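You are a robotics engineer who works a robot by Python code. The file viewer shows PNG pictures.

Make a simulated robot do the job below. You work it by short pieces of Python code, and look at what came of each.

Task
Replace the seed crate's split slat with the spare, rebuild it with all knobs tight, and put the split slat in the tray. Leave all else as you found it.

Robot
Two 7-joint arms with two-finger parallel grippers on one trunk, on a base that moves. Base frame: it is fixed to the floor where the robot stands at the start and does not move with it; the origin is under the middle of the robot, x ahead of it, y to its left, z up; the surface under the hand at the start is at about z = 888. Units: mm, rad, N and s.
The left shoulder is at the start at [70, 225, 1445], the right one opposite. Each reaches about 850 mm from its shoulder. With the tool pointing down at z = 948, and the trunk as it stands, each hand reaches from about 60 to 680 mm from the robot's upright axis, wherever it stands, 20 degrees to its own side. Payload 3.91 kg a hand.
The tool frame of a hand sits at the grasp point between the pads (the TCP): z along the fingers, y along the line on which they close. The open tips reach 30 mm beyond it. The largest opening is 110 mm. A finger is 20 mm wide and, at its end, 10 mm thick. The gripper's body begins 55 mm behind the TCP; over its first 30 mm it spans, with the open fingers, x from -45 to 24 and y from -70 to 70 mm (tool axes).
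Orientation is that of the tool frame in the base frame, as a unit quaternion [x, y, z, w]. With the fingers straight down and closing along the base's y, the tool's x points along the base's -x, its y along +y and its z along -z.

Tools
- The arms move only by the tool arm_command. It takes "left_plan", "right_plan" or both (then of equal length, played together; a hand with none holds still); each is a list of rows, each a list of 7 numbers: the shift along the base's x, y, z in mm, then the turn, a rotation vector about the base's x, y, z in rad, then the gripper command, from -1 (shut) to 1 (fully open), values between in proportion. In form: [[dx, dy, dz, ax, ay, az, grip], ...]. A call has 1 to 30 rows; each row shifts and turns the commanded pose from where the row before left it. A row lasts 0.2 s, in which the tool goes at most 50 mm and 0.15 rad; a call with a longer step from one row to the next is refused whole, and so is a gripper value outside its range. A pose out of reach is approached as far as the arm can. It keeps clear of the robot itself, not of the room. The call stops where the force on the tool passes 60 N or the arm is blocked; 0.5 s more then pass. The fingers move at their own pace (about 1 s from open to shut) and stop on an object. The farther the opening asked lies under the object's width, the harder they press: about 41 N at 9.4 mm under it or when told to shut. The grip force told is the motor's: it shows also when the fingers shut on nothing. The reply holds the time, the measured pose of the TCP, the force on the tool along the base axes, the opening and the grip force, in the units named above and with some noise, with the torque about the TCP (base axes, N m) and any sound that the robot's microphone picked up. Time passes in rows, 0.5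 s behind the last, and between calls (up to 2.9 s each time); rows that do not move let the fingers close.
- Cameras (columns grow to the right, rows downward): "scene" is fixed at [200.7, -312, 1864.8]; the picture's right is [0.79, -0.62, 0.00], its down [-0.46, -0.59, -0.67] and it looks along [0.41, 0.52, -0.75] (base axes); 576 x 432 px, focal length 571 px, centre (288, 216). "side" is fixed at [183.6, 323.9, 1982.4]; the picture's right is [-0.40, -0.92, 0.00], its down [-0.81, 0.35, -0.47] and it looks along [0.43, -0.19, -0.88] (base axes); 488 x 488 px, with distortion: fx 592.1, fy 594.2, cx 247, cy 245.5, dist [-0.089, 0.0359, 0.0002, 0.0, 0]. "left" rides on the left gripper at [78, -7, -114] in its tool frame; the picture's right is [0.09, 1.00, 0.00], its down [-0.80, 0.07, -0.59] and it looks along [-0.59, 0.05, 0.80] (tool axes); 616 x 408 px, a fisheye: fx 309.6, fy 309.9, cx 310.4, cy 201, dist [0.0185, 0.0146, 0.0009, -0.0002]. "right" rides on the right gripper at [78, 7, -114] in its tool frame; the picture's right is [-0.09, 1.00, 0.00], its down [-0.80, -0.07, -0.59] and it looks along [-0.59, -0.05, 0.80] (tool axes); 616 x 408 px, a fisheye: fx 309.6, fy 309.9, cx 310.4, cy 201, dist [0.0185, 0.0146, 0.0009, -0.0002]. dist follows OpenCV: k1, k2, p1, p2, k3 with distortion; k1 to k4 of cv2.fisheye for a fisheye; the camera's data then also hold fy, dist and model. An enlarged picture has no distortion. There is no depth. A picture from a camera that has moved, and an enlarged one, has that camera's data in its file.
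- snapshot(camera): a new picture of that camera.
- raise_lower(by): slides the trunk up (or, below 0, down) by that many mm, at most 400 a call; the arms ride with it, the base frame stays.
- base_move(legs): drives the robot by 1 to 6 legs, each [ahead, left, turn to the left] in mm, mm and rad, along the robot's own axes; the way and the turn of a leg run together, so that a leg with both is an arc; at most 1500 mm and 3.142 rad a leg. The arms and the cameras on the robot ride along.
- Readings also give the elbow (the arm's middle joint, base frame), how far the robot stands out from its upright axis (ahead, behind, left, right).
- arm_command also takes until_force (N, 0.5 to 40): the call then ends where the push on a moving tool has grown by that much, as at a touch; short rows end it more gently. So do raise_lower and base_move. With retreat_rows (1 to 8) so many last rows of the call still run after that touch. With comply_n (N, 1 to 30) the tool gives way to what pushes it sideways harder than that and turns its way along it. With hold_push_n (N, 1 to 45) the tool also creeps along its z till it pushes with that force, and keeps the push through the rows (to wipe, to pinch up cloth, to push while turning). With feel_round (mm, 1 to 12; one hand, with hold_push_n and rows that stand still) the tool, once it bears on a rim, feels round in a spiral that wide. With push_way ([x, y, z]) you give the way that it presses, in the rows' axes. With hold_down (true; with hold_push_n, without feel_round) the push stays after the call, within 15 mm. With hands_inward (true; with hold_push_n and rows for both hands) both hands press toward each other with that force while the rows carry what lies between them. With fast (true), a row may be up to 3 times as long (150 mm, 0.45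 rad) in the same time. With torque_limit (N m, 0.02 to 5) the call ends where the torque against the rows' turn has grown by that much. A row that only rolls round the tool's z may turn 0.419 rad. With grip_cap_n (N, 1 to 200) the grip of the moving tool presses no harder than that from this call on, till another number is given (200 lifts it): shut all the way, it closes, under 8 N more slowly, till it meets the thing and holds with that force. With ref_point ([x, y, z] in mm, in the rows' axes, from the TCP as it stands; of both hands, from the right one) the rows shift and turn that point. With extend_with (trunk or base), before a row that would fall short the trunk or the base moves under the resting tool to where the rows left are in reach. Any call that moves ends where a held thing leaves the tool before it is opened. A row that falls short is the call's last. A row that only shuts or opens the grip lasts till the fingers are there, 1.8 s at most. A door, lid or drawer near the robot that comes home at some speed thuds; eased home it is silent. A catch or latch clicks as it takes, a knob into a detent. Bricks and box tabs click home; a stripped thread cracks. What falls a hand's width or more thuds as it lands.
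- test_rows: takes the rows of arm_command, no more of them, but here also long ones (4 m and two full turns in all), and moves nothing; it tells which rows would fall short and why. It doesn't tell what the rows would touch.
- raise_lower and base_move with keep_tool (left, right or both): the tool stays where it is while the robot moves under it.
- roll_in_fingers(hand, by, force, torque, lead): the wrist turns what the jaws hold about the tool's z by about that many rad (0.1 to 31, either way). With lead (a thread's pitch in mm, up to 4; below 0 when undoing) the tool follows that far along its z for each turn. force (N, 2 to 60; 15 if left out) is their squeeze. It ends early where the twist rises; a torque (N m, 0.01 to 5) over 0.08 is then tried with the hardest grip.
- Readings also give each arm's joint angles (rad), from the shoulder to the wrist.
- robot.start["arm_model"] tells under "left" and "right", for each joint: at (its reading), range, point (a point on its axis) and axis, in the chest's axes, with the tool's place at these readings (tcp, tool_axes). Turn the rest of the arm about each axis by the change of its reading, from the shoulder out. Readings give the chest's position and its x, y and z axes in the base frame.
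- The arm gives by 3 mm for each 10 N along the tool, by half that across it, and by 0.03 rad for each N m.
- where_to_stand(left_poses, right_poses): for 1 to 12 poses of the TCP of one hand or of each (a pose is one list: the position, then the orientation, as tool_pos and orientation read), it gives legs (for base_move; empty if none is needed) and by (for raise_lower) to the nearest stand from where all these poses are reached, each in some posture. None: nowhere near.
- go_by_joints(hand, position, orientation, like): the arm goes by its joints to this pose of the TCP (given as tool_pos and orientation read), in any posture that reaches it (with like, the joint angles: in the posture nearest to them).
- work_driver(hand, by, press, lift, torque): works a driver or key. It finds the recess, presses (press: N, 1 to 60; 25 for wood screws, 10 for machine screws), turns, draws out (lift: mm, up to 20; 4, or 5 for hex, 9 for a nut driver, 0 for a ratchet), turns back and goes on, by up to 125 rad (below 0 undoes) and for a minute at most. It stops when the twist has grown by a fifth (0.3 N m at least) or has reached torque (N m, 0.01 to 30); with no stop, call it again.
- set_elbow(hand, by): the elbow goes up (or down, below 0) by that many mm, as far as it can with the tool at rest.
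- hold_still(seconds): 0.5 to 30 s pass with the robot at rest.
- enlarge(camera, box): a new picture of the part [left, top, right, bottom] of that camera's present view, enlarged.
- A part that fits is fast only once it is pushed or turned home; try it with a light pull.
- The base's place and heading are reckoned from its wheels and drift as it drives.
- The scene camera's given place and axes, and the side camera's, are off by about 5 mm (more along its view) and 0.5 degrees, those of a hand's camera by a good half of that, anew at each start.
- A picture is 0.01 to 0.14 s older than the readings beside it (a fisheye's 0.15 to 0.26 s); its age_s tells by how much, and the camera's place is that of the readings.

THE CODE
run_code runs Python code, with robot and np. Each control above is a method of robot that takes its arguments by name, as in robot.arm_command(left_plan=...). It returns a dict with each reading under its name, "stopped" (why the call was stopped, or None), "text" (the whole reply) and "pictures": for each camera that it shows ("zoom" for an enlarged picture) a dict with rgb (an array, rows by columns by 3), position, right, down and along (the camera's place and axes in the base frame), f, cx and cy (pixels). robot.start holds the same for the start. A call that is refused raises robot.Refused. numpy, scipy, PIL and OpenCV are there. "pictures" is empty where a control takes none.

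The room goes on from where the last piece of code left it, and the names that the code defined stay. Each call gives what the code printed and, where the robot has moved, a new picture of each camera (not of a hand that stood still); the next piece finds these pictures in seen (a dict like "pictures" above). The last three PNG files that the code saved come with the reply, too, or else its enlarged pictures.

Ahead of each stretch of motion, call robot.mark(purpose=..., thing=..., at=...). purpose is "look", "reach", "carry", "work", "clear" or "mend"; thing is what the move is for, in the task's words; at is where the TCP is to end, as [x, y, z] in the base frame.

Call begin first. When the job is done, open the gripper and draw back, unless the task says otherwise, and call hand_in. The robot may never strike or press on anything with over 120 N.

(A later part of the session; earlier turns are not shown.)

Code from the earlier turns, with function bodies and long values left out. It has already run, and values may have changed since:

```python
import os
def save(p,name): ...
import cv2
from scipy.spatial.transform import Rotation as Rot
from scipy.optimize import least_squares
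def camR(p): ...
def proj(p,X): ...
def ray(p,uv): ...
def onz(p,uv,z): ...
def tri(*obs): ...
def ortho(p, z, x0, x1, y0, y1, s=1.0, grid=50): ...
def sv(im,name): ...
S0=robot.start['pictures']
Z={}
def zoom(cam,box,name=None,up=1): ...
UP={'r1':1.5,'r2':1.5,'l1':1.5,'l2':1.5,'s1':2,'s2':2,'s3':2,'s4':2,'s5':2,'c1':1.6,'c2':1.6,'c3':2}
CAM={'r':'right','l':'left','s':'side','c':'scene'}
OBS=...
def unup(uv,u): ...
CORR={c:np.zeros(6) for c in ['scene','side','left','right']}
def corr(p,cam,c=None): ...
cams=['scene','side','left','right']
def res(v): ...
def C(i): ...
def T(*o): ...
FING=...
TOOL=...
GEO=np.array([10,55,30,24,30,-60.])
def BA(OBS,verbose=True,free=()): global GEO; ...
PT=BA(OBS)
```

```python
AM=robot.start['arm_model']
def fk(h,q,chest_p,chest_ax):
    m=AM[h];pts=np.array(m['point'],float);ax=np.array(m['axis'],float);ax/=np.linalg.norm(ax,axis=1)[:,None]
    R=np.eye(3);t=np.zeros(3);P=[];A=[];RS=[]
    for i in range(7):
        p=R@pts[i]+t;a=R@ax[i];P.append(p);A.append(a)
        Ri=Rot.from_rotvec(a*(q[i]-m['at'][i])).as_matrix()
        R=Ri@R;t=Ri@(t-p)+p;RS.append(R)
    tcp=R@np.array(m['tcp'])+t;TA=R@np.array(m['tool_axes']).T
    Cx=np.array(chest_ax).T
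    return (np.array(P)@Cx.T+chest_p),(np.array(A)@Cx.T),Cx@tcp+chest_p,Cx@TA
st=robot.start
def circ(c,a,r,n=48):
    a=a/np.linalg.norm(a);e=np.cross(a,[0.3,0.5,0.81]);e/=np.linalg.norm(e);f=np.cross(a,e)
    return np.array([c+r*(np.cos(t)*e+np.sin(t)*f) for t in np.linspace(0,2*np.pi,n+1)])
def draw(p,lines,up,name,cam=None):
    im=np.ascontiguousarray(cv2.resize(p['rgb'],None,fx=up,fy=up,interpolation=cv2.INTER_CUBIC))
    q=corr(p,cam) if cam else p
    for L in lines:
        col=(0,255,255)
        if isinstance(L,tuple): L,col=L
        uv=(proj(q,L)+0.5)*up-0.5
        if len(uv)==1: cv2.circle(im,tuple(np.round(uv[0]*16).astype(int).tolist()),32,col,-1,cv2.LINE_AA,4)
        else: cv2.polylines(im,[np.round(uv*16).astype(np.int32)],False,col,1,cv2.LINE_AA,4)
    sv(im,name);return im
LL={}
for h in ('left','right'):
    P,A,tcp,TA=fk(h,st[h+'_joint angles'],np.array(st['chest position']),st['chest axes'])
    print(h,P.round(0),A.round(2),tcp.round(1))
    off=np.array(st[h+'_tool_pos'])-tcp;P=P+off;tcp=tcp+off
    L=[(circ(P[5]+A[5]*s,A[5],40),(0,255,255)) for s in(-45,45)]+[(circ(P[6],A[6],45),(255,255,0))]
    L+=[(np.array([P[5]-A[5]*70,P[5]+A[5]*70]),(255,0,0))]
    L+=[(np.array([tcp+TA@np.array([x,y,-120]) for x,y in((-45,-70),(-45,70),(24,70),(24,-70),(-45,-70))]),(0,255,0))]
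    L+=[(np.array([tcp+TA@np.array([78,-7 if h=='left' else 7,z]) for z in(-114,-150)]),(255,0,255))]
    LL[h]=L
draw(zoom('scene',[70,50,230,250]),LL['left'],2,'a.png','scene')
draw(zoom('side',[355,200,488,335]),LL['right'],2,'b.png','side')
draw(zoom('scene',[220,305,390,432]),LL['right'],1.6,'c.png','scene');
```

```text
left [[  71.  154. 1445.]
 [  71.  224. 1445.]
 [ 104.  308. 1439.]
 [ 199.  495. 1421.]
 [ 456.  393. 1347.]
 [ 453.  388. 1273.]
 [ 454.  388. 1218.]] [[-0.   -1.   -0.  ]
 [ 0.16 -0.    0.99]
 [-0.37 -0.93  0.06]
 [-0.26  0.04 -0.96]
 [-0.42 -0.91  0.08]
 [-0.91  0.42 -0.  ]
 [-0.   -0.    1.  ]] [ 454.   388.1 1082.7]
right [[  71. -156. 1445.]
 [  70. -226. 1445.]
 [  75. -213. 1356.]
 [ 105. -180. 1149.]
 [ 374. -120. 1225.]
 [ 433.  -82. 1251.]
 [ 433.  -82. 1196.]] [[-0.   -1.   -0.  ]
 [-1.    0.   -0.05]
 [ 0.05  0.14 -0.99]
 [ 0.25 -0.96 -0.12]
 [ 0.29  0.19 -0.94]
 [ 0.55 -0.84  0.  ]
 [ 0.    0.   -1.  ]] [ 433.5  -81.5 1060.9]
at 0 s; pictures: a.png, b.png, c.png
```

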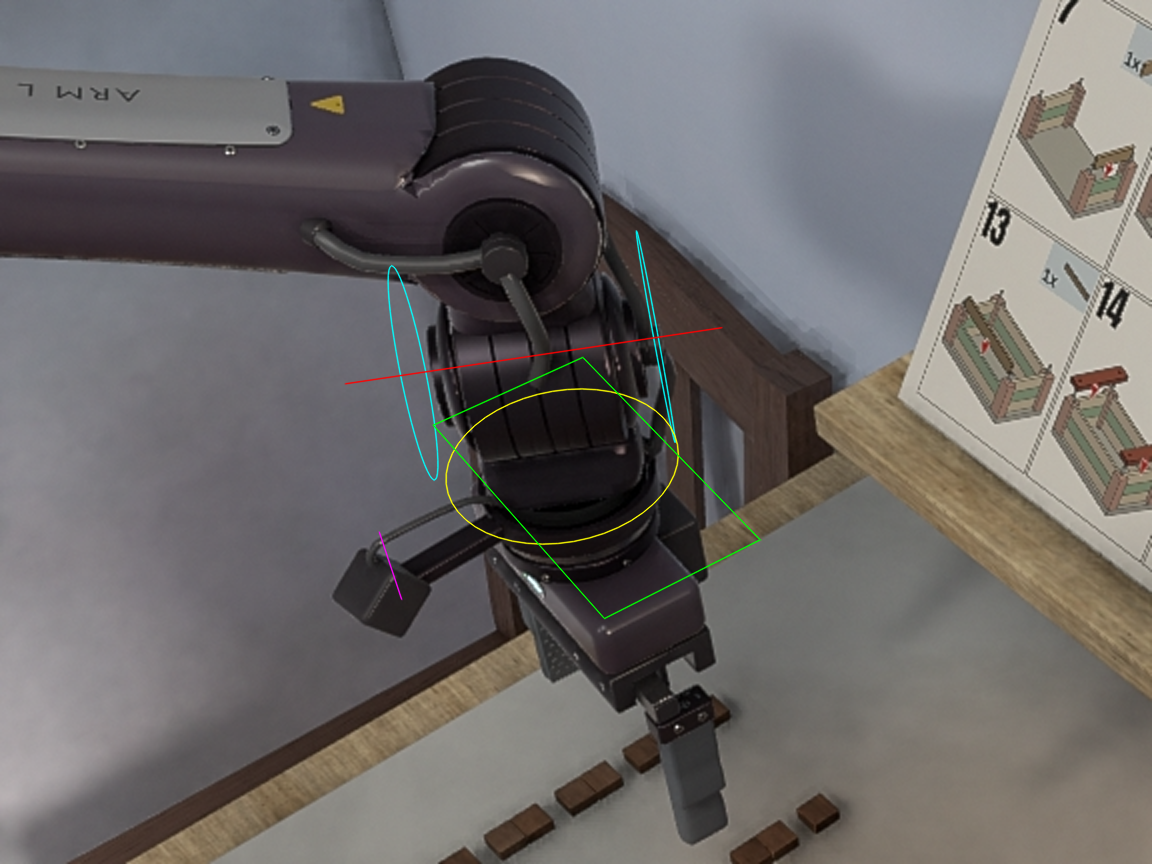

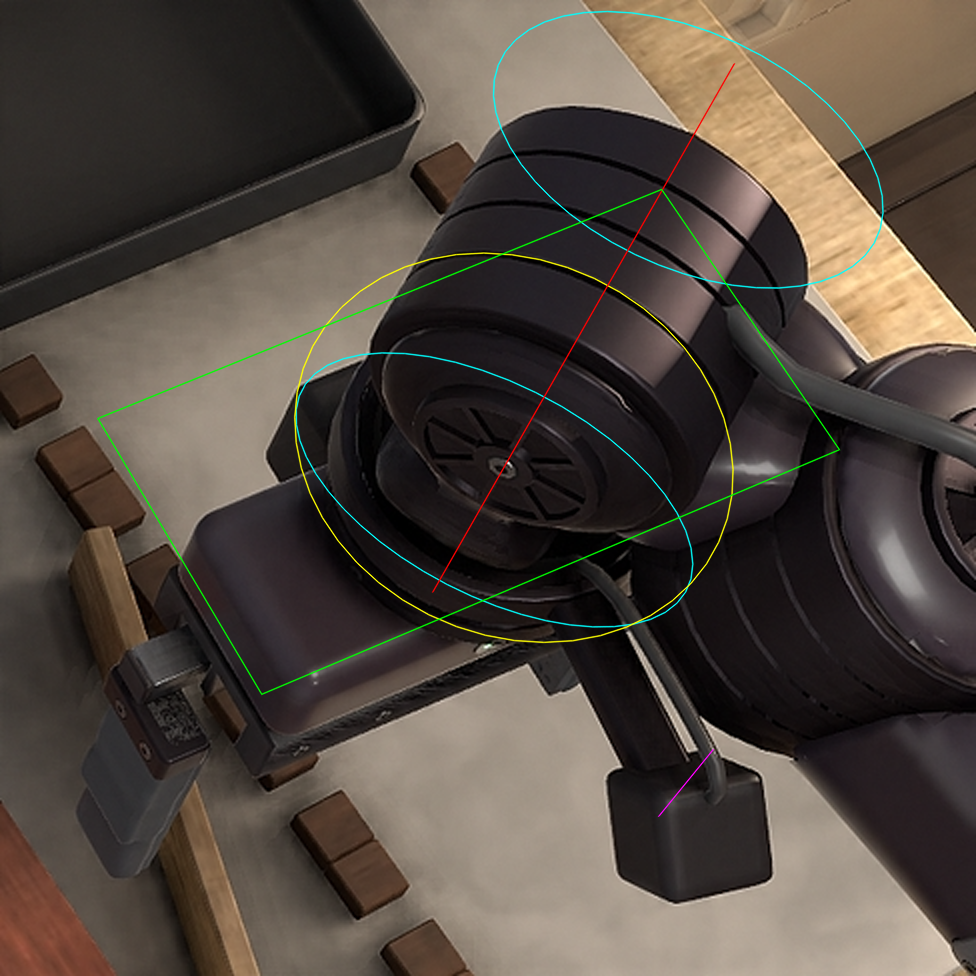

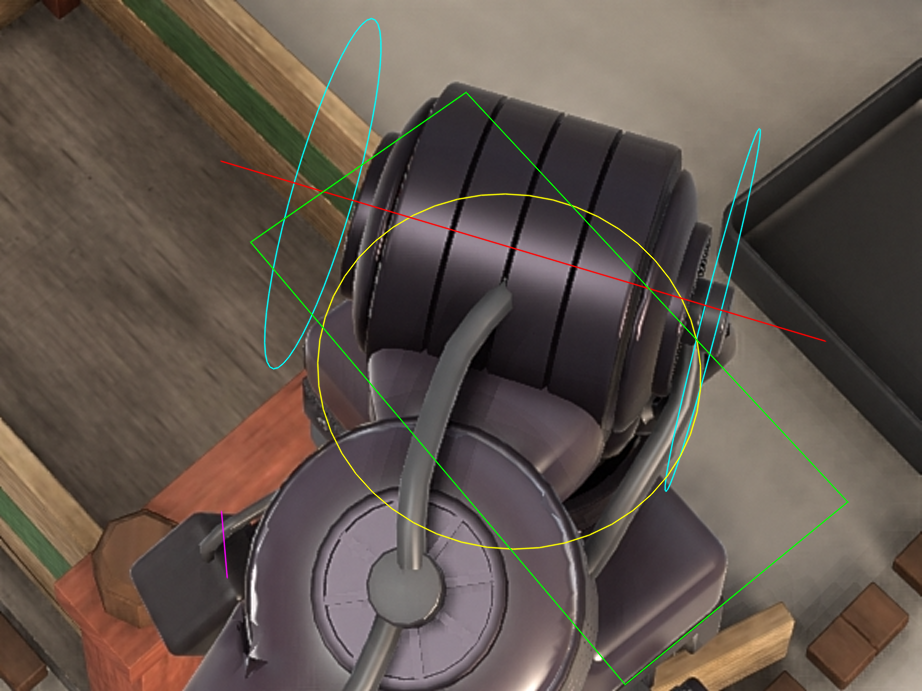

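```python
def zat(cam,X,half=40,base=None):
    p0=(base or S0)[cam]
    uv=proj(corr(p0,cam),X)[0];H,W=p0['rgb'].shape[:2]
    b=[max(0,uv[0]-half),max(0,uv[1]-half),min(W,uv[0]+half),min(H,uv[1]+half)]
    return corr(zoom(cam,[int(round(x)) for x in b]),cam)
KN={k:PT[k].copy() for k in('KLN','KLF','KRN','KRF')}
rows=[]
for cam in('side','scene'):
    row=[]
    for k,X in KN.items():
        p=zat(cam,X)
        c=np.round(X)
        row.append(ortho(p,1023,c[0]-25,c[0]+25,c[1]-25,c[1]+25,6,10)[:300,:300])
    rows.append(np.hstack(row))
row=[]
for k,cam in(('KLN','l1'),('KLF','l1'),('KRN','r1'),('KRF','l1')):
    c=np.round(KN[k]);row.append(ortho(C(cam),1023,c[0]-25,c[0]+25,c[1]-25,c[1]+25,6,10)[:300,:300])
rows.append(np.hstack(row))
sv((255*(np.vstack(rows)/255.)**0.6).astype(np.uint8),'a.png');print(KN)
```

```text
{'KLN': array([ 356.03212593,  230.75915866, 1025.55013606]), 'KLF': array([ 505.82785697,  244.09514058, 1024.89188616]), 'KRN': array([ 376.1386226 ,    2.82463359, 1025.16069103]), 'KRF': array([ 524.66108421,   15.65886306, 1025.20255027])}
at 0 s; pictures: a.png
```

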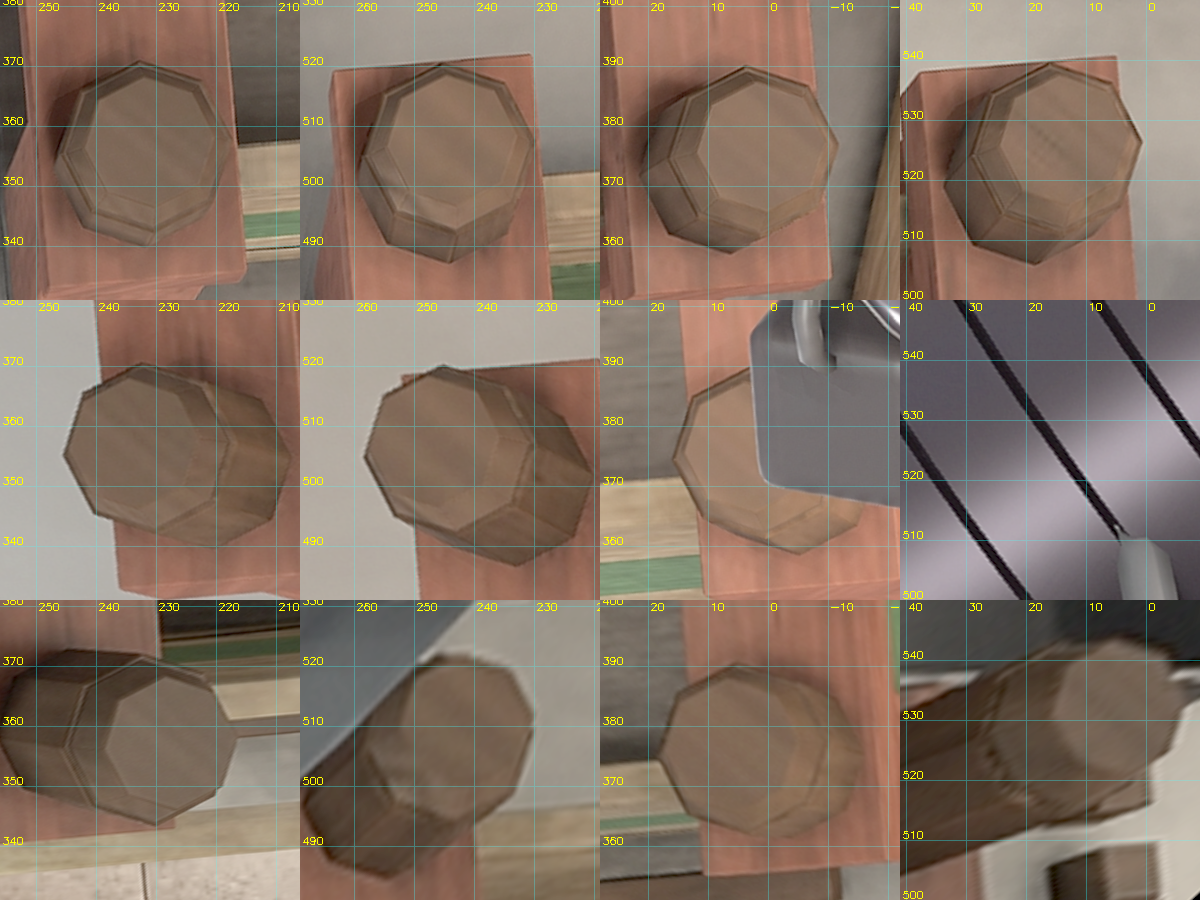

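```python
YAW=0.087;CEN=np.array([441.1,123.5]);U=np.array([np.cos(YAW),np.sin(YAW),0]);V=np.array([-np.sin(YAW),np.cos(YAW),0]);ZZ=np.array([0,0,1.])
def W(u,v,z): return np.r_[CEN,0]+u*U+v*V+z*ZZ
def UV(X):
    d=np.array(X,float)-np.r_[CEN,0];return np.array([d@U,d@V,d[2]]).round(1)
R0=Rot.from_quat([0,1,0,0])
def RY(psi): return Rot.from_rotvec([0,0,psi])*R0
def G(w): return float(np.clip(w/55-1,-1,1))
CMD={h:[np.array(st[h+'_tool_pos'],float),Rot.from_quat(st[h+'_orientation']),1.0] for h in('left','right')}
LAST=dict(st)
def plan(h,wps,smooth=1.5,start=None):
    # wps: (pos, rot or yaw or None, opening or None, mm per row)
    p,R,g=start or CMD[h];ts=[0];Ps=[p];Rs=[R];Gs=[g]
    for w in wps:
        p2=Ps[-1] if w[0] is None else np.array(w[0],float)
        R2=Rs[-1] if w[1] is None else (w[1] if isinstance(w[1],Rot) else RY(w[1]))
        g2=Gs[-1] if w[2] is None else G(w[2]);v=w[3] if len(w)>3 else 40
        t=max(np.linalg.norm(p2-Ps[-1])/v,(R2*Rs[-1].inv()).magnitude()/0.14,0.5)
        ts.append(ts[-1]+t);Ps.append(p2);Rs.append(R2);Gs.append(g2)
    ts=np.array(ts);n=int(np.ceil(ts[-1]+smooth-1e-6));ts=ts*(n-smooth)/ts[-1]
    from scipy.spatial.transform import Slerp
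    sl=Slerp(ts,Rot.concatenate(Rs));Ps=np.array(Ps);rows=[];pp,Rp=p,R
    for k in range(1,n+1):
        tt=np.clip(np.linspace(k-smooth,k,15),0,ts[-1])
        q=np.array([np.interp(tt,ts,Ps[:,j]).mean() for j in range(3)]);Rq=sl(tt).mean()
        if k==n: q,Rq=Ps[-1],Rs[-1]
        rows.append([*(q-pp),*(Rq*Rp.inv()).as_rotvec(),float(np.interp(k,ts,Gs))]);pp,Rp=q,Rq
    return [[float(x) for x in r] for r in rows]
def yaw_of(R):
    y=R.apply([0,1,0]);return float(np.arctan2(-y[0],y[1]))
def rep(r,hs):
    global LAST
    LAST={**LAST,**r}
    for h in hs:
        R=Rot.from_quat(r[h+'_orientation']);P=np.array(r[h+'_tool_pos'])
        print(h,'pos',P,'uv',UV(P),'err',(P-CMD[h][0]).round(1),'yaw %.3f'%yaw_of(R),'rerr',(R*CMD[h][1].inv()).as_rotvec().round(3),'F',r[h+'_contact_force'],'T',r[h+'_ft_torque'],'w',r[h+'_grip_width'],r[h+'_gripper_force'],'q',r[h+'_joint angles'],'elb',r[h+'_elbow'])
    print('clock',r['clock'],'stopped',r['stopped'])
def sync(h,r=None):
    r=r or LAST;CMD[h][0]=np.array(r[h+'_tool_pos'],float);CMD[h][1]=Rot.from_quat(r[h+'_orientation'])
def send(left=None,right=None,text=False,**kw):
    pl={h:[list(x) for x in p] for h,p in(('left',left),('right',right)) if p}
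    n=max(len(p) for p in pl.values())
    for h,p in pl.items():
        while len(p)<n: p.append([0,0,0,0,0,0,p[-1][6]])
    r=robot.arm_command(**{h+'_plan':p for h,p in pl.items()},**kw)
    for h,p in pl.items():
        for row in p:
            CMD[h][0]=CMD[h][0]+np.array(row[:3]);CMD[h][1]=Rot.from_rotvec(row[3:6])*CMD[h][1]
        CMD[h][2]=p[-1][6]
    rep(r,pl)
    if text or r['stopped']: print(r['text'])
    if r['stopped']:
        for h in pl: sync(h,r)
    return r
def still(h,n=2,w=None): return [[0,0,0,0,0,0,CMD[h][2] if w is None else G(w)] for _ in range(n)]
rows=plan('left',[(W(-75,115,1075),YAW-1.178,46,35)])
print(np.round(rows,2))
print(robot.test_rows(left_plan=rows+[[0,0,-35,0,0,0,0],[0,0,0,0,0,1.57,0],[0,0,0,0,0,0.785,0]])['text'])
print('mat corner right',UV(onz(C('r2'),unup((18,321),1.5),896.5)),'RO0',UV(onz(C('r2'),unup((236,365),1.5),904.7)))
for k in('LI0','LI1','LI6','LO2','RI0','RI1','RI6','SPnr','SPnl','SPfr','SPfl'): print(k,UV(PT[k]))
```

```text
[[ -4.09  -6.41  -0.23  -0.    -0.    -0.04   0.86]
 [-10.73 -16.8   -0.61  -0.    -0.    -0.12   0.73]
 [-11.86 -18.57  -0.67  -0.    -0.    -0.13   0.59]
 [-11.86 -18.57  -0.67  -0.    -0.    -0.13   0.45]
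 [-11.86 -18.57  -0.67  -0.    -0.    -0.13   0.32]
 [-11.86 -18.57  -0.67  -0.    -0.    -0.13   0.18]
 [-11.86 -18.57  -0.67  -0.    -0.    -0.13   0.04]
 [-11.86 -18.57  -0.67  -0.    -0.    -0.13  -0.1 ]
 [-10.73 -16.8   -0.61  -0.    -0.    -0.12  -0.16]
 [ -4.09  -6.41  -0.23  -0.    -0.    -0.04  -0.16]]
left hand would fall short: row 13 (row 13: joint 5, 7 at its end (1 is at the shoulder); short by 1.0 mm and 0.716 rad; another posture of the arm reaches the last pose; with extend_with the robot looks for a place from which the rows are in reach)
mat corner right [-126.2 -467.5  896.5] RO0 [ -99.7 -394.1  904.7]
LI0 [-96.8 283.7 904.8]
LI1 [-63.  283.4 904.7]
LI6 [139.7 283.6 904.7]
LO2 [-20.9 376.6 904.8]
RI0 [ -98.8 -244.8  904.8]
RI1 [ -64.7 -244.2  904.8]
RI6 [ 137.1 -245.4  904.8]
SPnr [-119.9 -170.3  926.4]
SPnl [-118.4 -163.4  926.4]
SPfr [  82.4 -232.4  926.4]
SPfl [  84.4 -225.6  926.4]
at 0 s; pictures: scene, side
```

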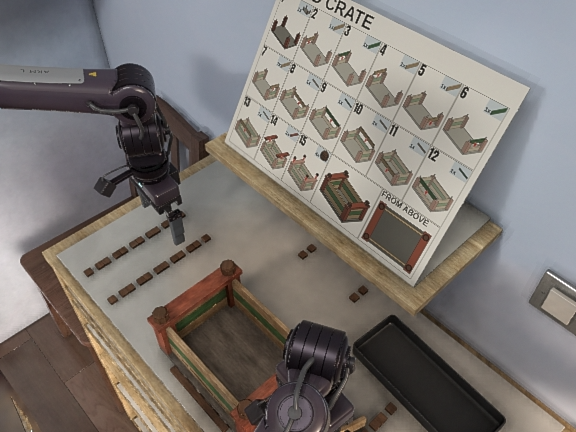

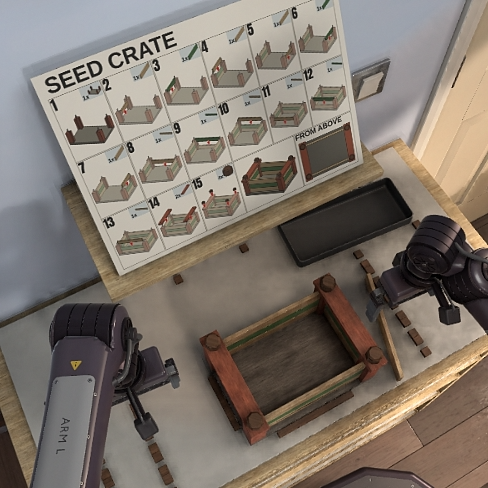

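```python
def test(h,poses):
    p,R,_=CMD[h];rows=[]
    for P,psi in poses:
        R2=psi if isinstance(psi,Rot) else RY(psi)
        rows.append([float(x) for x in[*(np.array(P)-p),*(R2*R.inv()).as_rotvec(),0]]);p,R=np.array(P),R2
    print(h,robot.test_rows(**{h+'_plan':rows})['text'])
a=YAW-1.178;b=YAW-np.pi/2
test('left',[(W(-75,115,1075),a),(W(-75,115,1040),a),(W(-75,115,1050),a+1.57),(W(-75,115,1075),a+1.57),(W(-60,200,1060),a+1.2),(W(-60,200,928),a+1.2),(W(-60,200,1075),a+.5),(W(75,115,1075),a),(W(75,115,1040),a),(W(75,115,1050),a+1.57),(W(0,115,1070),YAW),(W(0,115,1028),YAW),(W(0,215,1060),YAW),(W(0,215,928),YAW)])
test('left',[(W(-75,0,1075),b),(W(-75,0,1000),b),(W(-75,0,970),b),(W(-75,0,1090),b),(W(-40,350,1090),b),(W(-40,350,930),b)])
test('right',[(W(-75,-115,1075),a),(W(-75,-115,1040),a),(W(-75,-115,1050),a+1.57),(W(-75,-115,1075),a+1.57),(W(-60,-300,1060),a+1.2),(W(-60,-300,928),a+1.2),(W(-60,-300,1075),a+.5),(W(75,-115,1075),a),(W(75,-115,1040),a),(W(75,-115,1050),a+1.57),(W(0,-115,1070),YAW),(W(0,-115,1028),YAW),(W(0,-330,1060),YAW),(W(0,-330,928),YAW)])
for b2 in(b,b+np.pi):
    test('right',[(W(-75,0,1075),b2),(W(-75,0,940),b2),(W(-75,0,1090),b2),(W(0,-250,1090),b2),(W(100,-270,1000),b2),(W(215,-270,940),b2)])
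```

```text
left left hand would fall short: row 4 (row 4: joint 5, 7 at its end (1 is at the shoulder); short by 14.0 mm and 0.0 rad; another posture of the arm reaches the last pose; with extend_with the robot looks for a place from which the rows are in reach)
left every row is in reach
right right hand would fall short: row 3, 4, 5, 6, 8, 9, 10, 11, 12, 13, 14 (row 3: the arm would meet the robot's body; short by 1.0 mm and 0.192 rad; another posture of the arm reaches the last pose; with extend_with the robot looks for a place from which the rows are in reach)
right right hand would fall short: row 1, 2, 3, 6 (row 1: the arm would meet the robot's body; short by 34.0 mm and 0.244 rad; the last pose is in reach with the trunk moved by -100.0 mm; with extend_with the robot looks for a place from which the rows are in reach)
right right hand would fall short: row 1, 2, 3, 4, 5, 6 (row 1: the arm would meet the robot's body; short by 207.0 mm and 1.641 rad; the last pose is in reach with the trunk moved by -100.0 mm; with extend_with the robot looks for a place from which the rows are in reach)
at 0 s; pictures: scene, side
```

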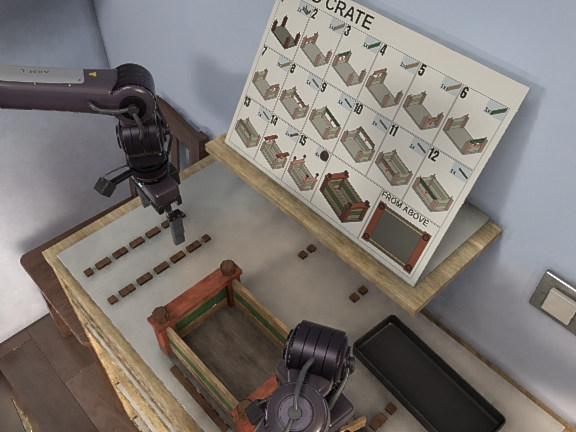

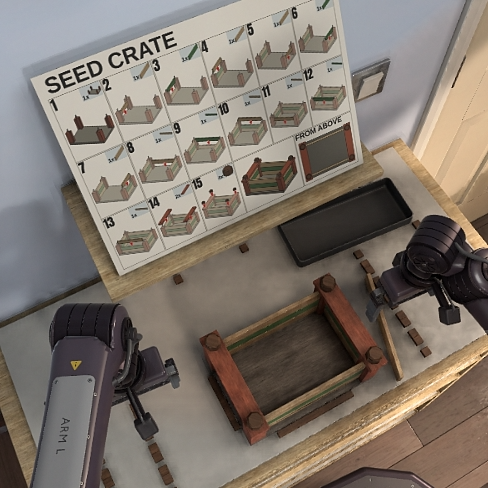

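```python
def ik(h,P,R,q0,elz=None,dz=0):
    cp=np.array(LAST['chest position'])+[0,0,dz];ca=LAST['chest axes'];rg=np.array(AM[h]['range'])
    def f(q):
        J,A,t,TA=fk(h,q,cp,ca)
        r=list(t-P)+list(200*(Rot.from_matrix(TA)*R.inv()).as_rotvec())
        r+= [0.3*(J[3][2]-elz)] if elz is not None else []
        return r+list(0.05*(q-q0))
    s=least_squares(f,np.clip(q0,rg[:,0]+1e-3,rg[:,1]-1e-3),bounds=(rg[:,0],rg[:,1]))
    J,A,t,TA=fk(h,s.x,cp,ca)
    return s.x,J,np.linalg.norm(s.fun[:6])
for nm,P,psi in(('KRN',W(-75,-115,1045),0),('KRF',W(75,-115,1045),0),('slat',W(-75,0,945),YAW+np.pi/2),('tray',np.array([660,-120,935]),np.pi/2)):
    q=np.array(st['right_joint angles'])
    for ez in range(1150,1430,40):
        q,J,e=ik('right',P,RY(psi),q,ez)
        print(nm,ez,q.round(2),J[3].round(0),J[4].round(0),round(e,1))
```

```text
KRN 1150 [-0.03 -0.17 -0.44  1.81 -0.53 -1.9   0.96] [  79. -167. 1150.] [ 335.  -56. 1211.] 0.0
KRN 1190 [-0.05 -0.4  -0.2   1.73 -1.14 -2.01  1.29] [  77. -105. 1169.] [ 358.  -64. 1202.] 1.5
KRN 1230 [-0.05 -0.4  -0.2   1.73 -1.14 -2.01  1.3 ] [  77. -105. 1169.] [ 358.  -64. 1202.] 1.9
KRN 1270 [-0.05 -0.4  -0.2   1.73 -1.14 -2.01  1.3 ] [  77. -105. 1169.] [ 358.  -64. 1202.] 1.9
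KRN 1310 [-0.05 -0.4  -0.2   1.73 -1.14 -2.01  1.3 ] [  77. -105. 1169.] [ 358.  -64. 1202.] 1.9
KRN 1350 [-0.05 -0.4  -0.2   1.73 -1.14 -2.01  1.3 ] [  77. -105. 1169.] [ 358.  -64. 1202.] 1.9
KRN 1390 [-0.05 -0.4  -0.2   1.73 -1.14 -2.01  1.3 ] [  78. -105. 1169.] [ 358.  -64. 1202.] 2.0
KRF 1150 [ 0.42 -0.21 -0.44  1.29 -0.   -1.75  0.49] [ 207. -153. 1187.] [ 458.  -21. 1221.] 2.5
KRF 1190 [ 0.45 -0.21 -0.51  1.26  0.27 -1.76  0.28] [ 213. -154. 1190.] [ 455.   -5. 1221.] 0.0
KRF 1230 [ 0.66 -0.3  -0.7   0.92  1.44 -1.79 -0.71] [ 255. -125. 1230.] [ 470.   63. 1219.] 0.0
KRF 1270 [ 0.68 -0.34 -0.66  0.84  1.47 -1.76 -0.76] [ 259. -114. 1239.] [ 478.   69. 1221.] 4.5
KRF 1310 [ 0.72 -0.4  -0.56  0.75  1.47 -1.68 -0.8 ] [ 262.  -99. 1251.] [ 487.   75. 1225.] 11.3
KRF 1350 [ 0.74 -0.4  -0.57  0.72  1.47 -1.7  -0.8 ] [ 266.  -98. 1255.] [ 491.   76. 1226.] 13.6
KRF 1390 [ 0.76 -0.4  -0.58  0.69  1.47 -1.73 -0.79] [ 270.  -98. 1259.] [ 494.   76. 1226.] 16.2
slat 1150 [ 0.16 -0.19 -0.84  1.31 -0.   -1.56 -0.8 ] [ 131. -156. 1159.] [ 317.   60. 1136.] 0.4
slat 1190 [ 0.46 -0.2  -0.86  1.05 -1.29 -1.34  0.47] [ 212. -152. 1190.] [ 405.   55. 1152.] 0.0
slat 1230 [ 0.73 -0.15 -1.25  1.01 -1.37 -0.92  0.84] [ 271. -161. 1230.] [ 414.   81. 1180.] 0.0
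slat 1270 [ 0.93 -0.15 -1.57  1.04 -1.31 -0.59  1.03] [ 306. -159. 1270.] [ 404.   99. 1197.] 0.0
slat 1310 [ 1.11 -0.19 -1.84  1.09 -1.2  -0.32  1.2 ] [ 328. -149. 1310.] [ 389.  110. 1206.] 0.0
slat 1350 [ 1.27 -0.26 -2.09  1.14 -1.06 -0.1   1.37] [ 339. -130. 1350.] [ 374.  116. 1210.] 0.0
slat 1390 [ 1.42 -0.37 -2.32  1.2  -0.87  0.1   1.57] [ 340. -104. 1390.] [ 359.  116. 1210.] 0.0
tray 1150 [ 0.78 -0.13 -0.13  0.51 -0.   -1.22 -1.39] [ 294. -186. 1247.] [ 558. -138. 1151.] 23.3
tray 1190 [ 0.82 -0.13 -0.12  0.44 -0.   -1.2  -1.39] [ 302. -184. 1257.] [ 563. -137. 1152.] 20.1
tray 1230 [ 0.87 -0.14 -0.11  0.35 -0.   -1.17 -1.39] [ 311. -183. 1269.] [ 568. -136. 1155.] 16.9
tray 1270 [ 0.94 -0.14 -0.1   0.23 -0.   -1.13 -1.39] [ 322. -181. 1286.] [ 573. -135. 1158.] 14.4
tray 1310 [ 1.02 -0.15 -0.09  0.09 -0.   -1.07 -1.39] [ 333. -179. 1306.] [ 576. -135. 1163.] 13.7
tray 1350 [ 1.05 -0.15 -0.09  0.03 -0.   -1.05 -1.39] [ 337. -178. 1315.] [ 577. -135. 1166.] 14.2
tray 1390 [ 1.05 -0.15 -0.09  0.03 -0.   -1.05 -1.39] [ 338. -178. 1315.] [ 578. -135. 1167.] 14.4
at 0 s; pictures: none, as the robot has not moved
```

```python
for dz in(0,-80):
  print('dz',dz)
  for nm,P,psi in(('start',np.array(st['right_tool_pos']),0),('KRN',W(-75,-115,1045),0),('KRF',W(75,-115,1045),0),('slat',W(-75,0,945),YAW+np.pi/2)):
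    q=np.array(st['left_joint angles'])
    for ez in range(1420,1170,-50):
        q,J,e=ik('right',P,RY(psi),q,ez+dz,dz)
        print(nm,ez+dz,q.round(2),J[3].round(0),J[4].round(0),round(e,1))
```

```text
dz 0
start 1420 [ 1.5   0.44 -1.89  1.7  -1.24 -0.1   2.83] [ 349. -335. 1420.] [ 443.  -82. 1325.] 0.0
start 1370 [ 1.3   0.47 -1.62  1.66 -1.42 -0.25  2.75] [ 337. -344. 1370.] [ 453.  -87. 1323.] 0.0
start 1320 [ 1.2   0.49 -1.51  1.65 -1.47 -0.33  2.71] [ 327. -348. 1348.] [ 455.  -95. 1318.] 4.6
start 1270 [ 1.15  0.51 -1.44  1.66 -1.47 -0.38  2.67] [ 319. -354. 1335.] [ 454. -103. 1313.] 11.3
start 1220 [ 1.08  0.53 -1.38  1.67 -1.47 -0.43  2.64] [ 310. -359. 1321.] [ 453. -112. 1308.] 18.3
KRN 1420 [ 1.42  0.22 -1.86  1.69 -1.26 -0.16  3.  ] [ 363. -274. 1396.] [ 397.   -4. 1308.] 8.3
KRN 1370 [ 1.32  0.24 -1.74  1.68 -1.37 -0.27  3.  ] [ 356. -277. 1367.] [ 398.   -1. 1307.] 1.4
KRN 1320 [ 1.19  0.26 -1.6   1.67 -1.47 -0.38  2.96] [ 345. -283. 1335.] [ 403.   -5. 1303.] 2.6
KRN 1270 [ 1.14  0.28 -1.55  1.67 -1.47 -0.42  2.93] [ 337. -291. 1323.] [ 404.  -14. 1298.] 9.2
KRN 1220 [ 1.08  0.31 -1.49  1.68 -1.47 -0.47  2.88] [ 329. -298. 1308.] [ 405.  -23. 1292.] 16.3
KRF 1420 [ 1.52 -0.03 -2.02  1.05 -1.15  0.17  2.7 ] [ 369. -199. 1420.] [ 515.   21. 1309.] 0.0
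KRF 1370 [ 1.32  0.01 -1.65  0.96 -1.36 -0.16  2.51] [ 361. -210. 1370.] [ 535.    8. 1309.] 0.0
KRF 1320 [ 1.18  0.02 -1.35  0.91 -1.47 -0.43  2.39] [ 350. -212. 1334.] [ 547.   -8. 1302.] 2.6
KRF 1270 [ 1.11  0.04 -1.25  0.93 -1.47 -0.54  2.35] [ 343. -218. 1318.] [ 546.  -19. 1294.] 10.0
KRF 1220 [ 1.02  0.04 -1.09  0.95 -1.47 -0.7   2.27] [ 331. -221. 1294.] [ 546.  -33. 1280.] 19.2
slat 1420 [ 1.48 -0.4  -2.4   1.24 -0.78  0.15  1.65] [ 339.  -96. 1406.] [ 355.  111. 1210.] 2.6
slat 1370 [ 1.34 -0.31 -2.2   1.17 -0.97  0.01  1.47] [ 341. -118. 1370.] [ 366.  117. 1210.] 0.0
slat 1320 [ 1.15 -0.21 -1.91  1.1  -1.17 -0.26  1.24] [ 332. -145. 1320.] [ 385.  112. 1207.] 0.0
slat 1270 [ 0.93 -0.15 -1.57  1.04 -1.31 -0.59  1.03] [ 306. -159. 1270.] [ 404.   99. 1197.] 0.0
slat 1220 [ 0.67 -0.16 -1.15  1.01 -1.38 -1.02  0.77] [ 259. -160. 1220.] [ 415.   75. 1174.] 0.0
dz -80
start 1340 [ 1.53  0.5  -1.66  1.79 -1.47 -0.06  2.86] [ 344. -351. 1352.] [ 439.  -83. 1324.] 1.9
start 1290 [ 1.49  0.52 -1.62  1.8  -1.47 -0.09  2.85] [ 340. -357. 1342.] [ 439.  -90. 1320.] 8.0
start 1240 [ 1.44  0.54 -1.58  1.81 -1.47 -0.12  2.83] [ 335. -364. 1331.] [ 439.  -98. 1316.] 14.5
start 1190 [ 1.39  0.57 -1.53  1.82 -1.47 -0.16  2.8 ] [ 330. -370. 1319.] [ 439. -106. 1312.] 21.1
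start 1140 [ 1.34  0.59 -1.47  1.83 -1.47 -0.2   2.78] [ 324. -376. 1306.] [ 438. -114. 1307.] 28.1
KRN 1340 [ 1.46  0.28 -1.64  1.78 -1.47 -0.09  3.  ] [ 362. -290. 1330.] [ 401.   -8. 1306.] 17.7
KRN 1290 [ 1.42  0.31 -1.61  1.8  -1.47 -0.13  3.  ] [ 359. -297. 1321.] [ 400.  -14. 1302.] 18.2
KRN 1240 [ 1.38  0.33 -1.58  1.81 -1.47 -0.17  3.  ] [ 356. -303. 1310.] [ 398.  -21. 1299.] 20.6
KRN 1190 [ 1.34  0.35 -1.55  1.83 -1.47 -0.21  3.  ] [ 352. -309. 1300.] [ 397.  -27. 1295.] 24.3
KRN 1140 [ 1.3   0.37 -1.52  1.85 -1.47 -0.25  3.  ] [ 348. -314. 1290.] [ 395.  -32. 1291.] 28.9
KRF 1340 [ 1.49  0.05 -1.65  1.1  -1.47 -0.03  2.62] [ 370. -222. 1340.] [ 528.   14. 1310.] 0.0
KRF 1290 [ 1.46  0.08 -1.6   1.12 -1.47 -0.09  2.61] [ 369. -230. 1330.] [ 528.    6. 1306.] 6.1
KRF 1240 [ 1.42  0.11 -1.54  1.15 -1.47 -0.14  2.6 ] [ 367. -238. 1319.] [ 528.   -2. 1302.] 12.5
KRF 1190 [ 1.37  0.13 -1.48  1.17 -1.47 -0.21  2.58] [ 365. -246. 1307.] [ 528.  -11. 1297.] 19.5
KRF 1140 [ 1.32  0.16 -1.42  1.2  -1.47 -0.27  2.56] [ 361. -253. 1293.] [ 527.  -21. 1291.] 26.9
slat 1340 [ 1.52 -0.24 -2.06  1.38 -1.09  0.04  1.55] [ 357. -137. 1340.] [ 364.  117. 1210.] 0.0
slat 1290 [ 1.33 -0.17 -1.84  1.32 -1.29 -0.17  1.41] [ 353. -157. 1290.] [ 379.  116. 1209.] 0.0
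slat 1240 [ 1.14 -0.13 -1.6   1.26 -1.46 -0.42  1.29] [ 337. -166. 1240.] [ 396.  111. 1204.] 0.0
slat 1190 [ 1.08 -0.11 -1.54  1.28 -1.47 -0.49  1.26] [ 332. -174. 1225.] [ 399.  102. 1197.] 6.6
slat 1140 [ 1.01 -0.08 -1.48  1.29 -1.47 -0.57  1.21] [ 324. -182. 1209.] [ 402.   92. 1190.] 14.0
at 0 s; pictures: none, as the robot has not moved
```

```python
PSL=YAW-1.9635
tgt=W(-75,115,1072)
robot.mark(purpose='reach',thing='near left knob',at=W(-75,115,1040).tolist())
r=send(left=plan('left',[(tgt,PSL,46,35)]),text=True)
```

```text
left pos [ 356.5  231.7 1071. ] uv [ -74.9  115.1 1071. ] err [ 0.1  0.2 -1. ] yaw -1.875 rerr [-0.004  0.005  0.002] F [0.1, 0.0, 0.1] T [-0.01, 0.01, -0.02] w 46.3 0.0 q [1.436, 1.065, -1.813, 2.138, -1.295, -0.244, 0.744] elb [230.3, 477.1, 1417.3]
clock 3.9 stopped None
clock: 3.9
left_tool_pos: [356.5, 231.7, 1071.0]
left_orientation: [0.806, 0.592, -0.003, 0.0]
left_contact_force: [0.1, 0.0, 0.1]
left_ft_torque: [-0.01, 0.01, -0.02]
left_grip_width: 46.3
left_gripper_force: 0.0
left_joint angles: [1.436, 1.065, -1.813, 2.138, -1.295, -0.244, 0.744]
left_elbow: [230.3, 477.1, 1417.3]
right_tool_pos: [435.4, -80.1, 1060.0]
right_orientation: [0.0, 1.0, 0.0, 0.0]
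right_contact_force: [0.3, -0.3, -0.7]
right_ft_torque: [0.0, 0.01, 0.03]
right_grip_width: 110.2
right_gripper_force: 0.0
right_joint angles: [0.056, -0.14, -0.243, 1.827, -0.351, -1.934, 0.579]
right_elbow: [103.6, -178.3, 1145.7]
left joints allow a turn about the tool's z of: [3.84, -2.269]
trunk travel left (down, up): [-940.0, 0.0]
robot x, y, heading: [2.1, 0.7, -0.003]
stands out: [488.0, 265.0, 550.0, 285.0]
chest position: [5.1, 2.1, 1442.8]
chest axes: [[1.0, 0.0, -0.0032], [0.0, 1.0, -0.0012], [0.0032, 0.0012, 1.0]]
at 4 s; pictures: scene, left, side
```

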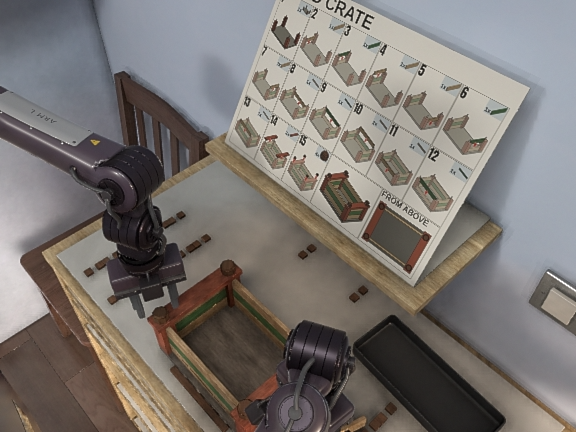

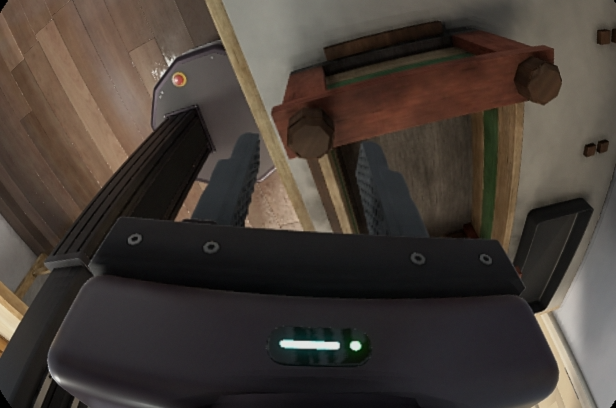

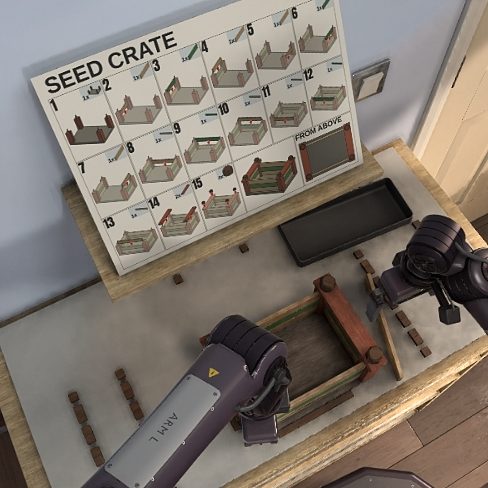

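```python
def octa(c,z,r,ph=YAW): return np.array([[c[0]+r*np.cos(ph+k*np.pi/4),c[1]+r*np.sin(ph+k*np.pi/4),z] for k in range(9)])
def rect(u0,u1,v0,v1,z): return np.array([W(u0,v0,z),W(u0,v1,z),W(u1,v1,z),W(u1,v0,z),W(u0,v0,z)])
def tool(h,r=None):
    r=r or LAST;return np.array(r[h+'_tool_pos']),Rot.from_quat(r[h+'_orientation'])
def model():
    L=[]
    for u in(-75,75):
        for v in(-115,115): L+=[octa(W(u,v,0),1025.5,11),octa(W(u,v,0),1023,14)]
    L+=[rect(-94,94,98,132,1007),rect(-94,94,-132,-98,1007)]
    return L
p=zoom('left',[240,60,400,220],'l4',1.6);UP['l4']=1.6
P,R=tool('left');print(R.inv().apply(p['position']-P),R.inv().apply(camR(p)).round(4))
draw(p,model(),1.6,'a.png','left')
p=zoom('left',[440,10,616,186],'l5',1.6);UP['l5']=1.6
os.remove('l4.png');
draw(p,model(),1.6,'b.png','left');
```

```text
[  79.19990941   -6.75440897 -114.56104185] [[ 0.0897  0.996  -0.0008]
 [-0.8014  0.0717 -0.5938]
 [-0.5914  0.0539  0.8046]]
at 4 s; pictures: a.png, l5.png, b.png
```

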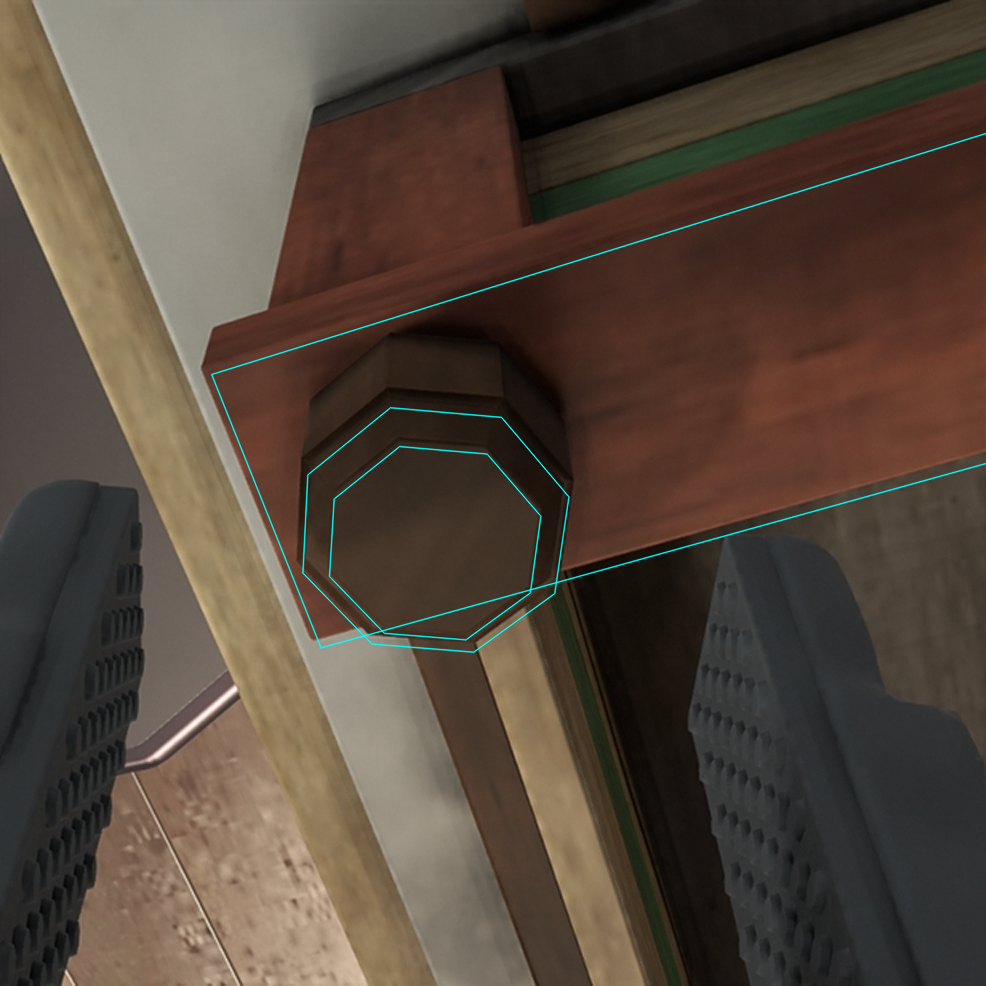

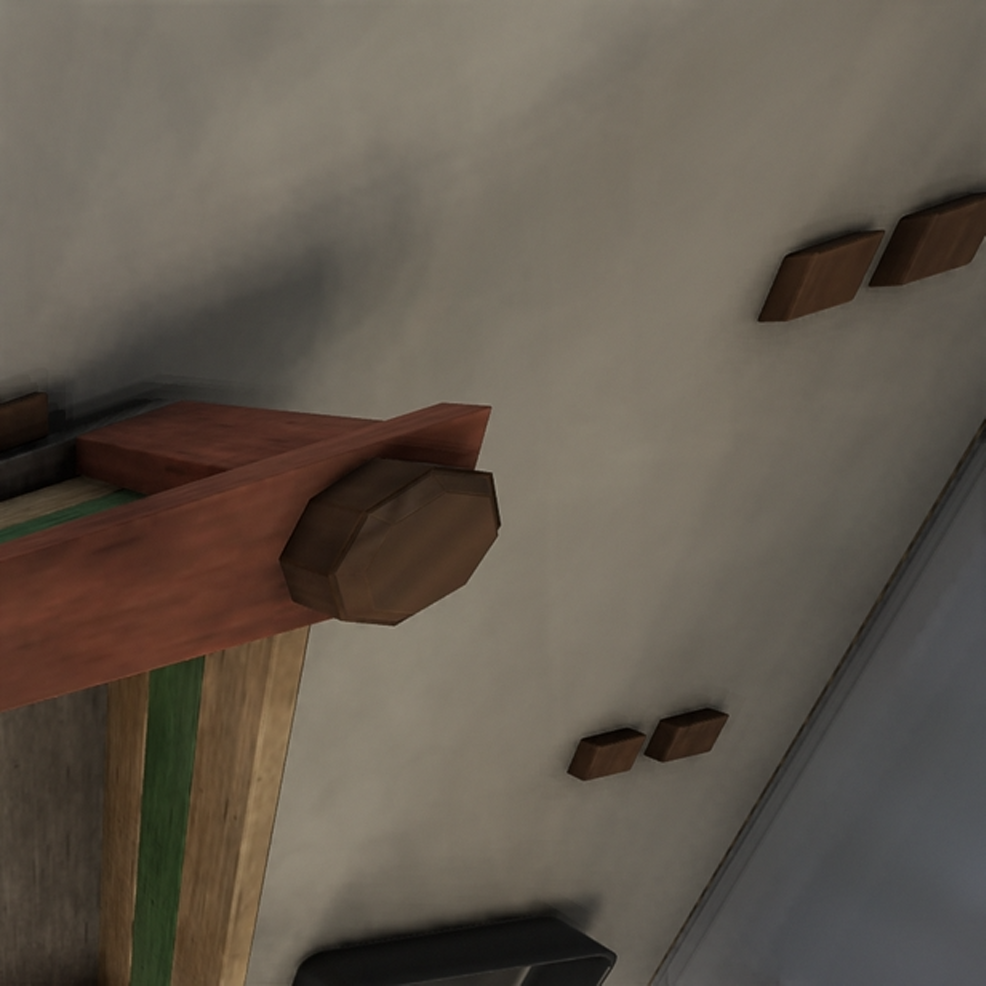

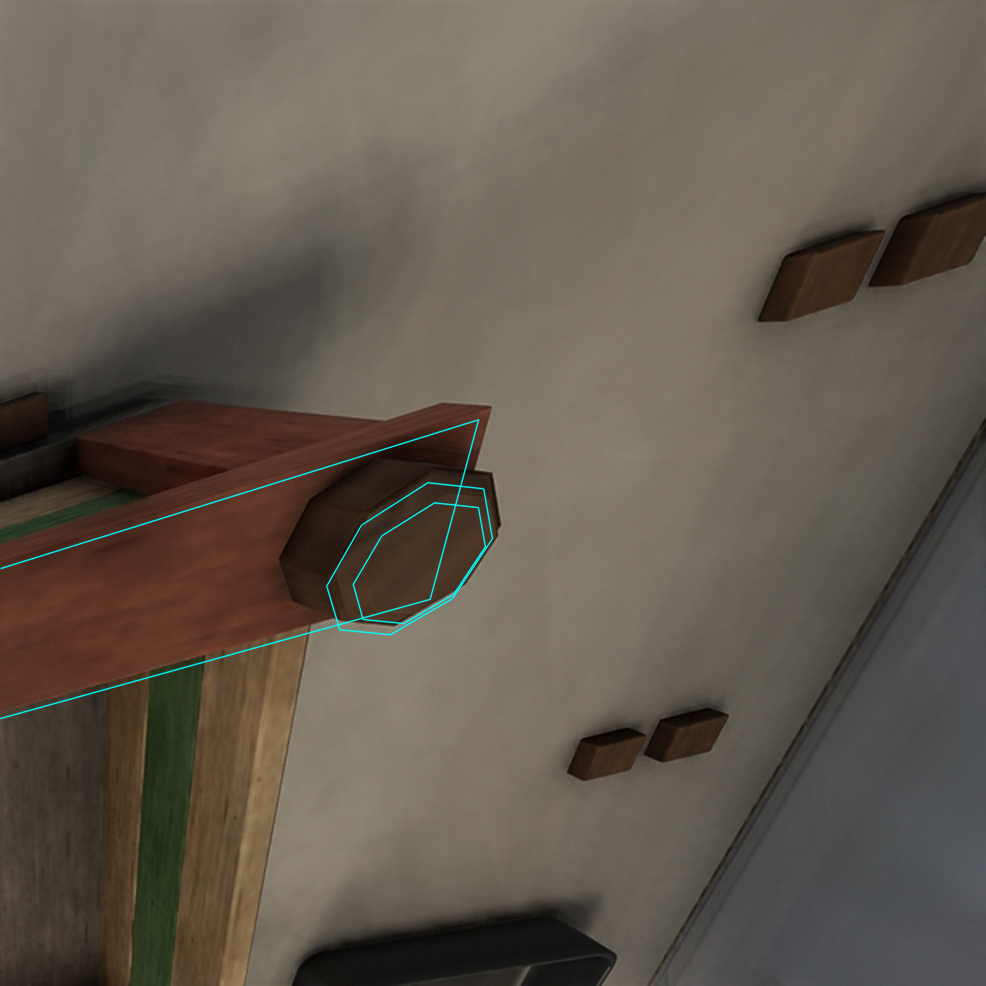

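```python
MOUNT={}
for i,h in(('l3','left'),('r3','right')):
    P,R=TOOL[i];q=C(i);MOUNT[h]=(R.inv().apply(q['position']-P),R.inv().apply(camR(q)));print(h,MOUNT[h][0])
def hc(p,h,r=None):
    P,R=tool(h,r);q=dict(p);q['position']=P+R.apply(MOUNT[h][0]);q['right'],q['down'],q['along']=R.apply(MOUNT[h][1]);return q
HT={'l4':tool('left'),'l5':tool('left')}
q=hc(Z['l4'],'left')
top=[(400,440),(487,447),(541,508),(532,585),(466,632),(383,626),(328,567),(333,490)]
for z in(1024,1026,1028):
    print(z,UV(np.mean([onz(q,unup(t,1.6),z) for t in top],0)))
print('rail corner',UV(onz(q,unup((202,366),1.6),1007)),UV(onz(q,unup((312,640),1.6),1007)))
q5=hc(Z['l5'],'left');print('far corner',UV(onz(q5,unup((491,407),1.6),1007)),'B1',onz(q5,unup((828,272),1.6),904.7),PT['B1'],'B2',onz(q5,unup((612,757),1.6),904.7),PT['B2'])
P,R=tool('left')
print(((proj(q,[P+R.apply([a*GEO[0],b*(46.3/2+0.1),GEO[2]]) for b in(-1,1) for a in(1,-1)])+.5)*1.6-.5).round(0))
```

```text
left [  75.36196817   -6.08330062 -111.91513708]
right [  77.85004341    7.48313294 -110.81587263]
1024 [ -74.8  113.7 1024. ]
1026 [ -74.5  114.7 1026. ]
1028 [ -74.2  115.6 1028. ]
rail corner [ -94.4  131.6 1007. ] [ -94.4   97.9 1007. ]
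far corner [  94.8  132.1 1007. ] B1 [688.55639115 253.10489335 904.7       ] [693.52403172 250.05038337 904.77510066] B2 [703.09333469 104.35718274 904.7       ] [706.42169979 101.51095651 904.78056869]
[[170. 492.]
 [170. 683.]
 [697. 534.]
 [661. 720.]]
at 4 s; pictures: none, as the robot has not moved
```

```python
r=send(left=plan('left',[(W(-74.8,114.7,1041),None,40,12)]),until_force=6)
if not r['stopped']:
    r=send(left=still('left',1,0)+still('left',2,0),text=True)
```

```text
left pos [ 354.1  230.7 1042.1] uv [ -77.4  114.4 1042.1] err [-2.5 -0.6  1.1] yaw -1.875 rerr [-0.001  0.002  0.002] F [0.3, -0.1, 0.1] T [0.01, 0.03, 0.0] w 39.8 0.1 q [1.367, 1.04, -1.84, 2.084, -1.222, -0.305, 0.7] elb [230.6, 472.1, 1402.1]
clock 6.7 stopped None
left pos [ 355.5  229.8 1041.5] uv [ -76.   113.3 1041.5] err [-1.1 -1.5  0.5] yaw -1.875 rerr [-0.004  0.002  0.002] F [0.7, 0.6, -0.3] T [-0.22, -0.06, 0.07] w 26.0 40.9 q [1.368, 1.04, -1.84, 2.082, -1.222, -0.304, 0.698] elb [230.6, 472.1, 1402.1]
clock 7.8 stopped None
clock: 7.8
left_tool_pos: [355.5, 229.8, 1041.5]
left_orientation: [0.806, 0.592, -0.002, 0.001]
left_contact_force: [0.7, 0.6, -0.3]
left_mean force: [0.81, -0.46, 0.0]
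left_ft_torque: [-0.22, -0.06, 0.07]
left_grip_width: 26.0
left_gripper_force: 40.9
left_joint angles: [1.368, 1.04, -1.84, 2.082, -1.222, -0.304, 0.698]
left_elbow: [230.6, 472.1, 1402.1]
right_tool_pos: [435.4, -80.1, 1060.0]
right_orientation: [0.0, 1.0, 0.0, 0.0]
right_contact_force: [0.1, 0.1, 0.0]
right_mean force: [0.01, -0.08, -0.16]
right_ft_torque: [-0.01, -0.01, -0.02]
right_grip_width: 110.2
right_gripper_force: 0.1
right_joint angles: [0.054, -0.14, -0.243, 1.827, -0.351, -1.936, 0.581]
right_elbow: [103.6, -178.3, 1145.7]
left joints allow a turn about the tool's z of: [3.84, -2.269]
trunk travel left (down, up): [-940.0, 0.0]
robot x, y, heading: [2.1, 0.7, -0.003]
stands out: [488.0, 265.0, 547.0, 285.0]
chest position: [5.2, 2.0, 1442.8]
chest axes: [[1.0, 0.0, -0.0033], [0.0, 1.0, -0.0012], [0.0033, 0.0012, 1.0]]
at 8 s; pictures: scene, left, side
```

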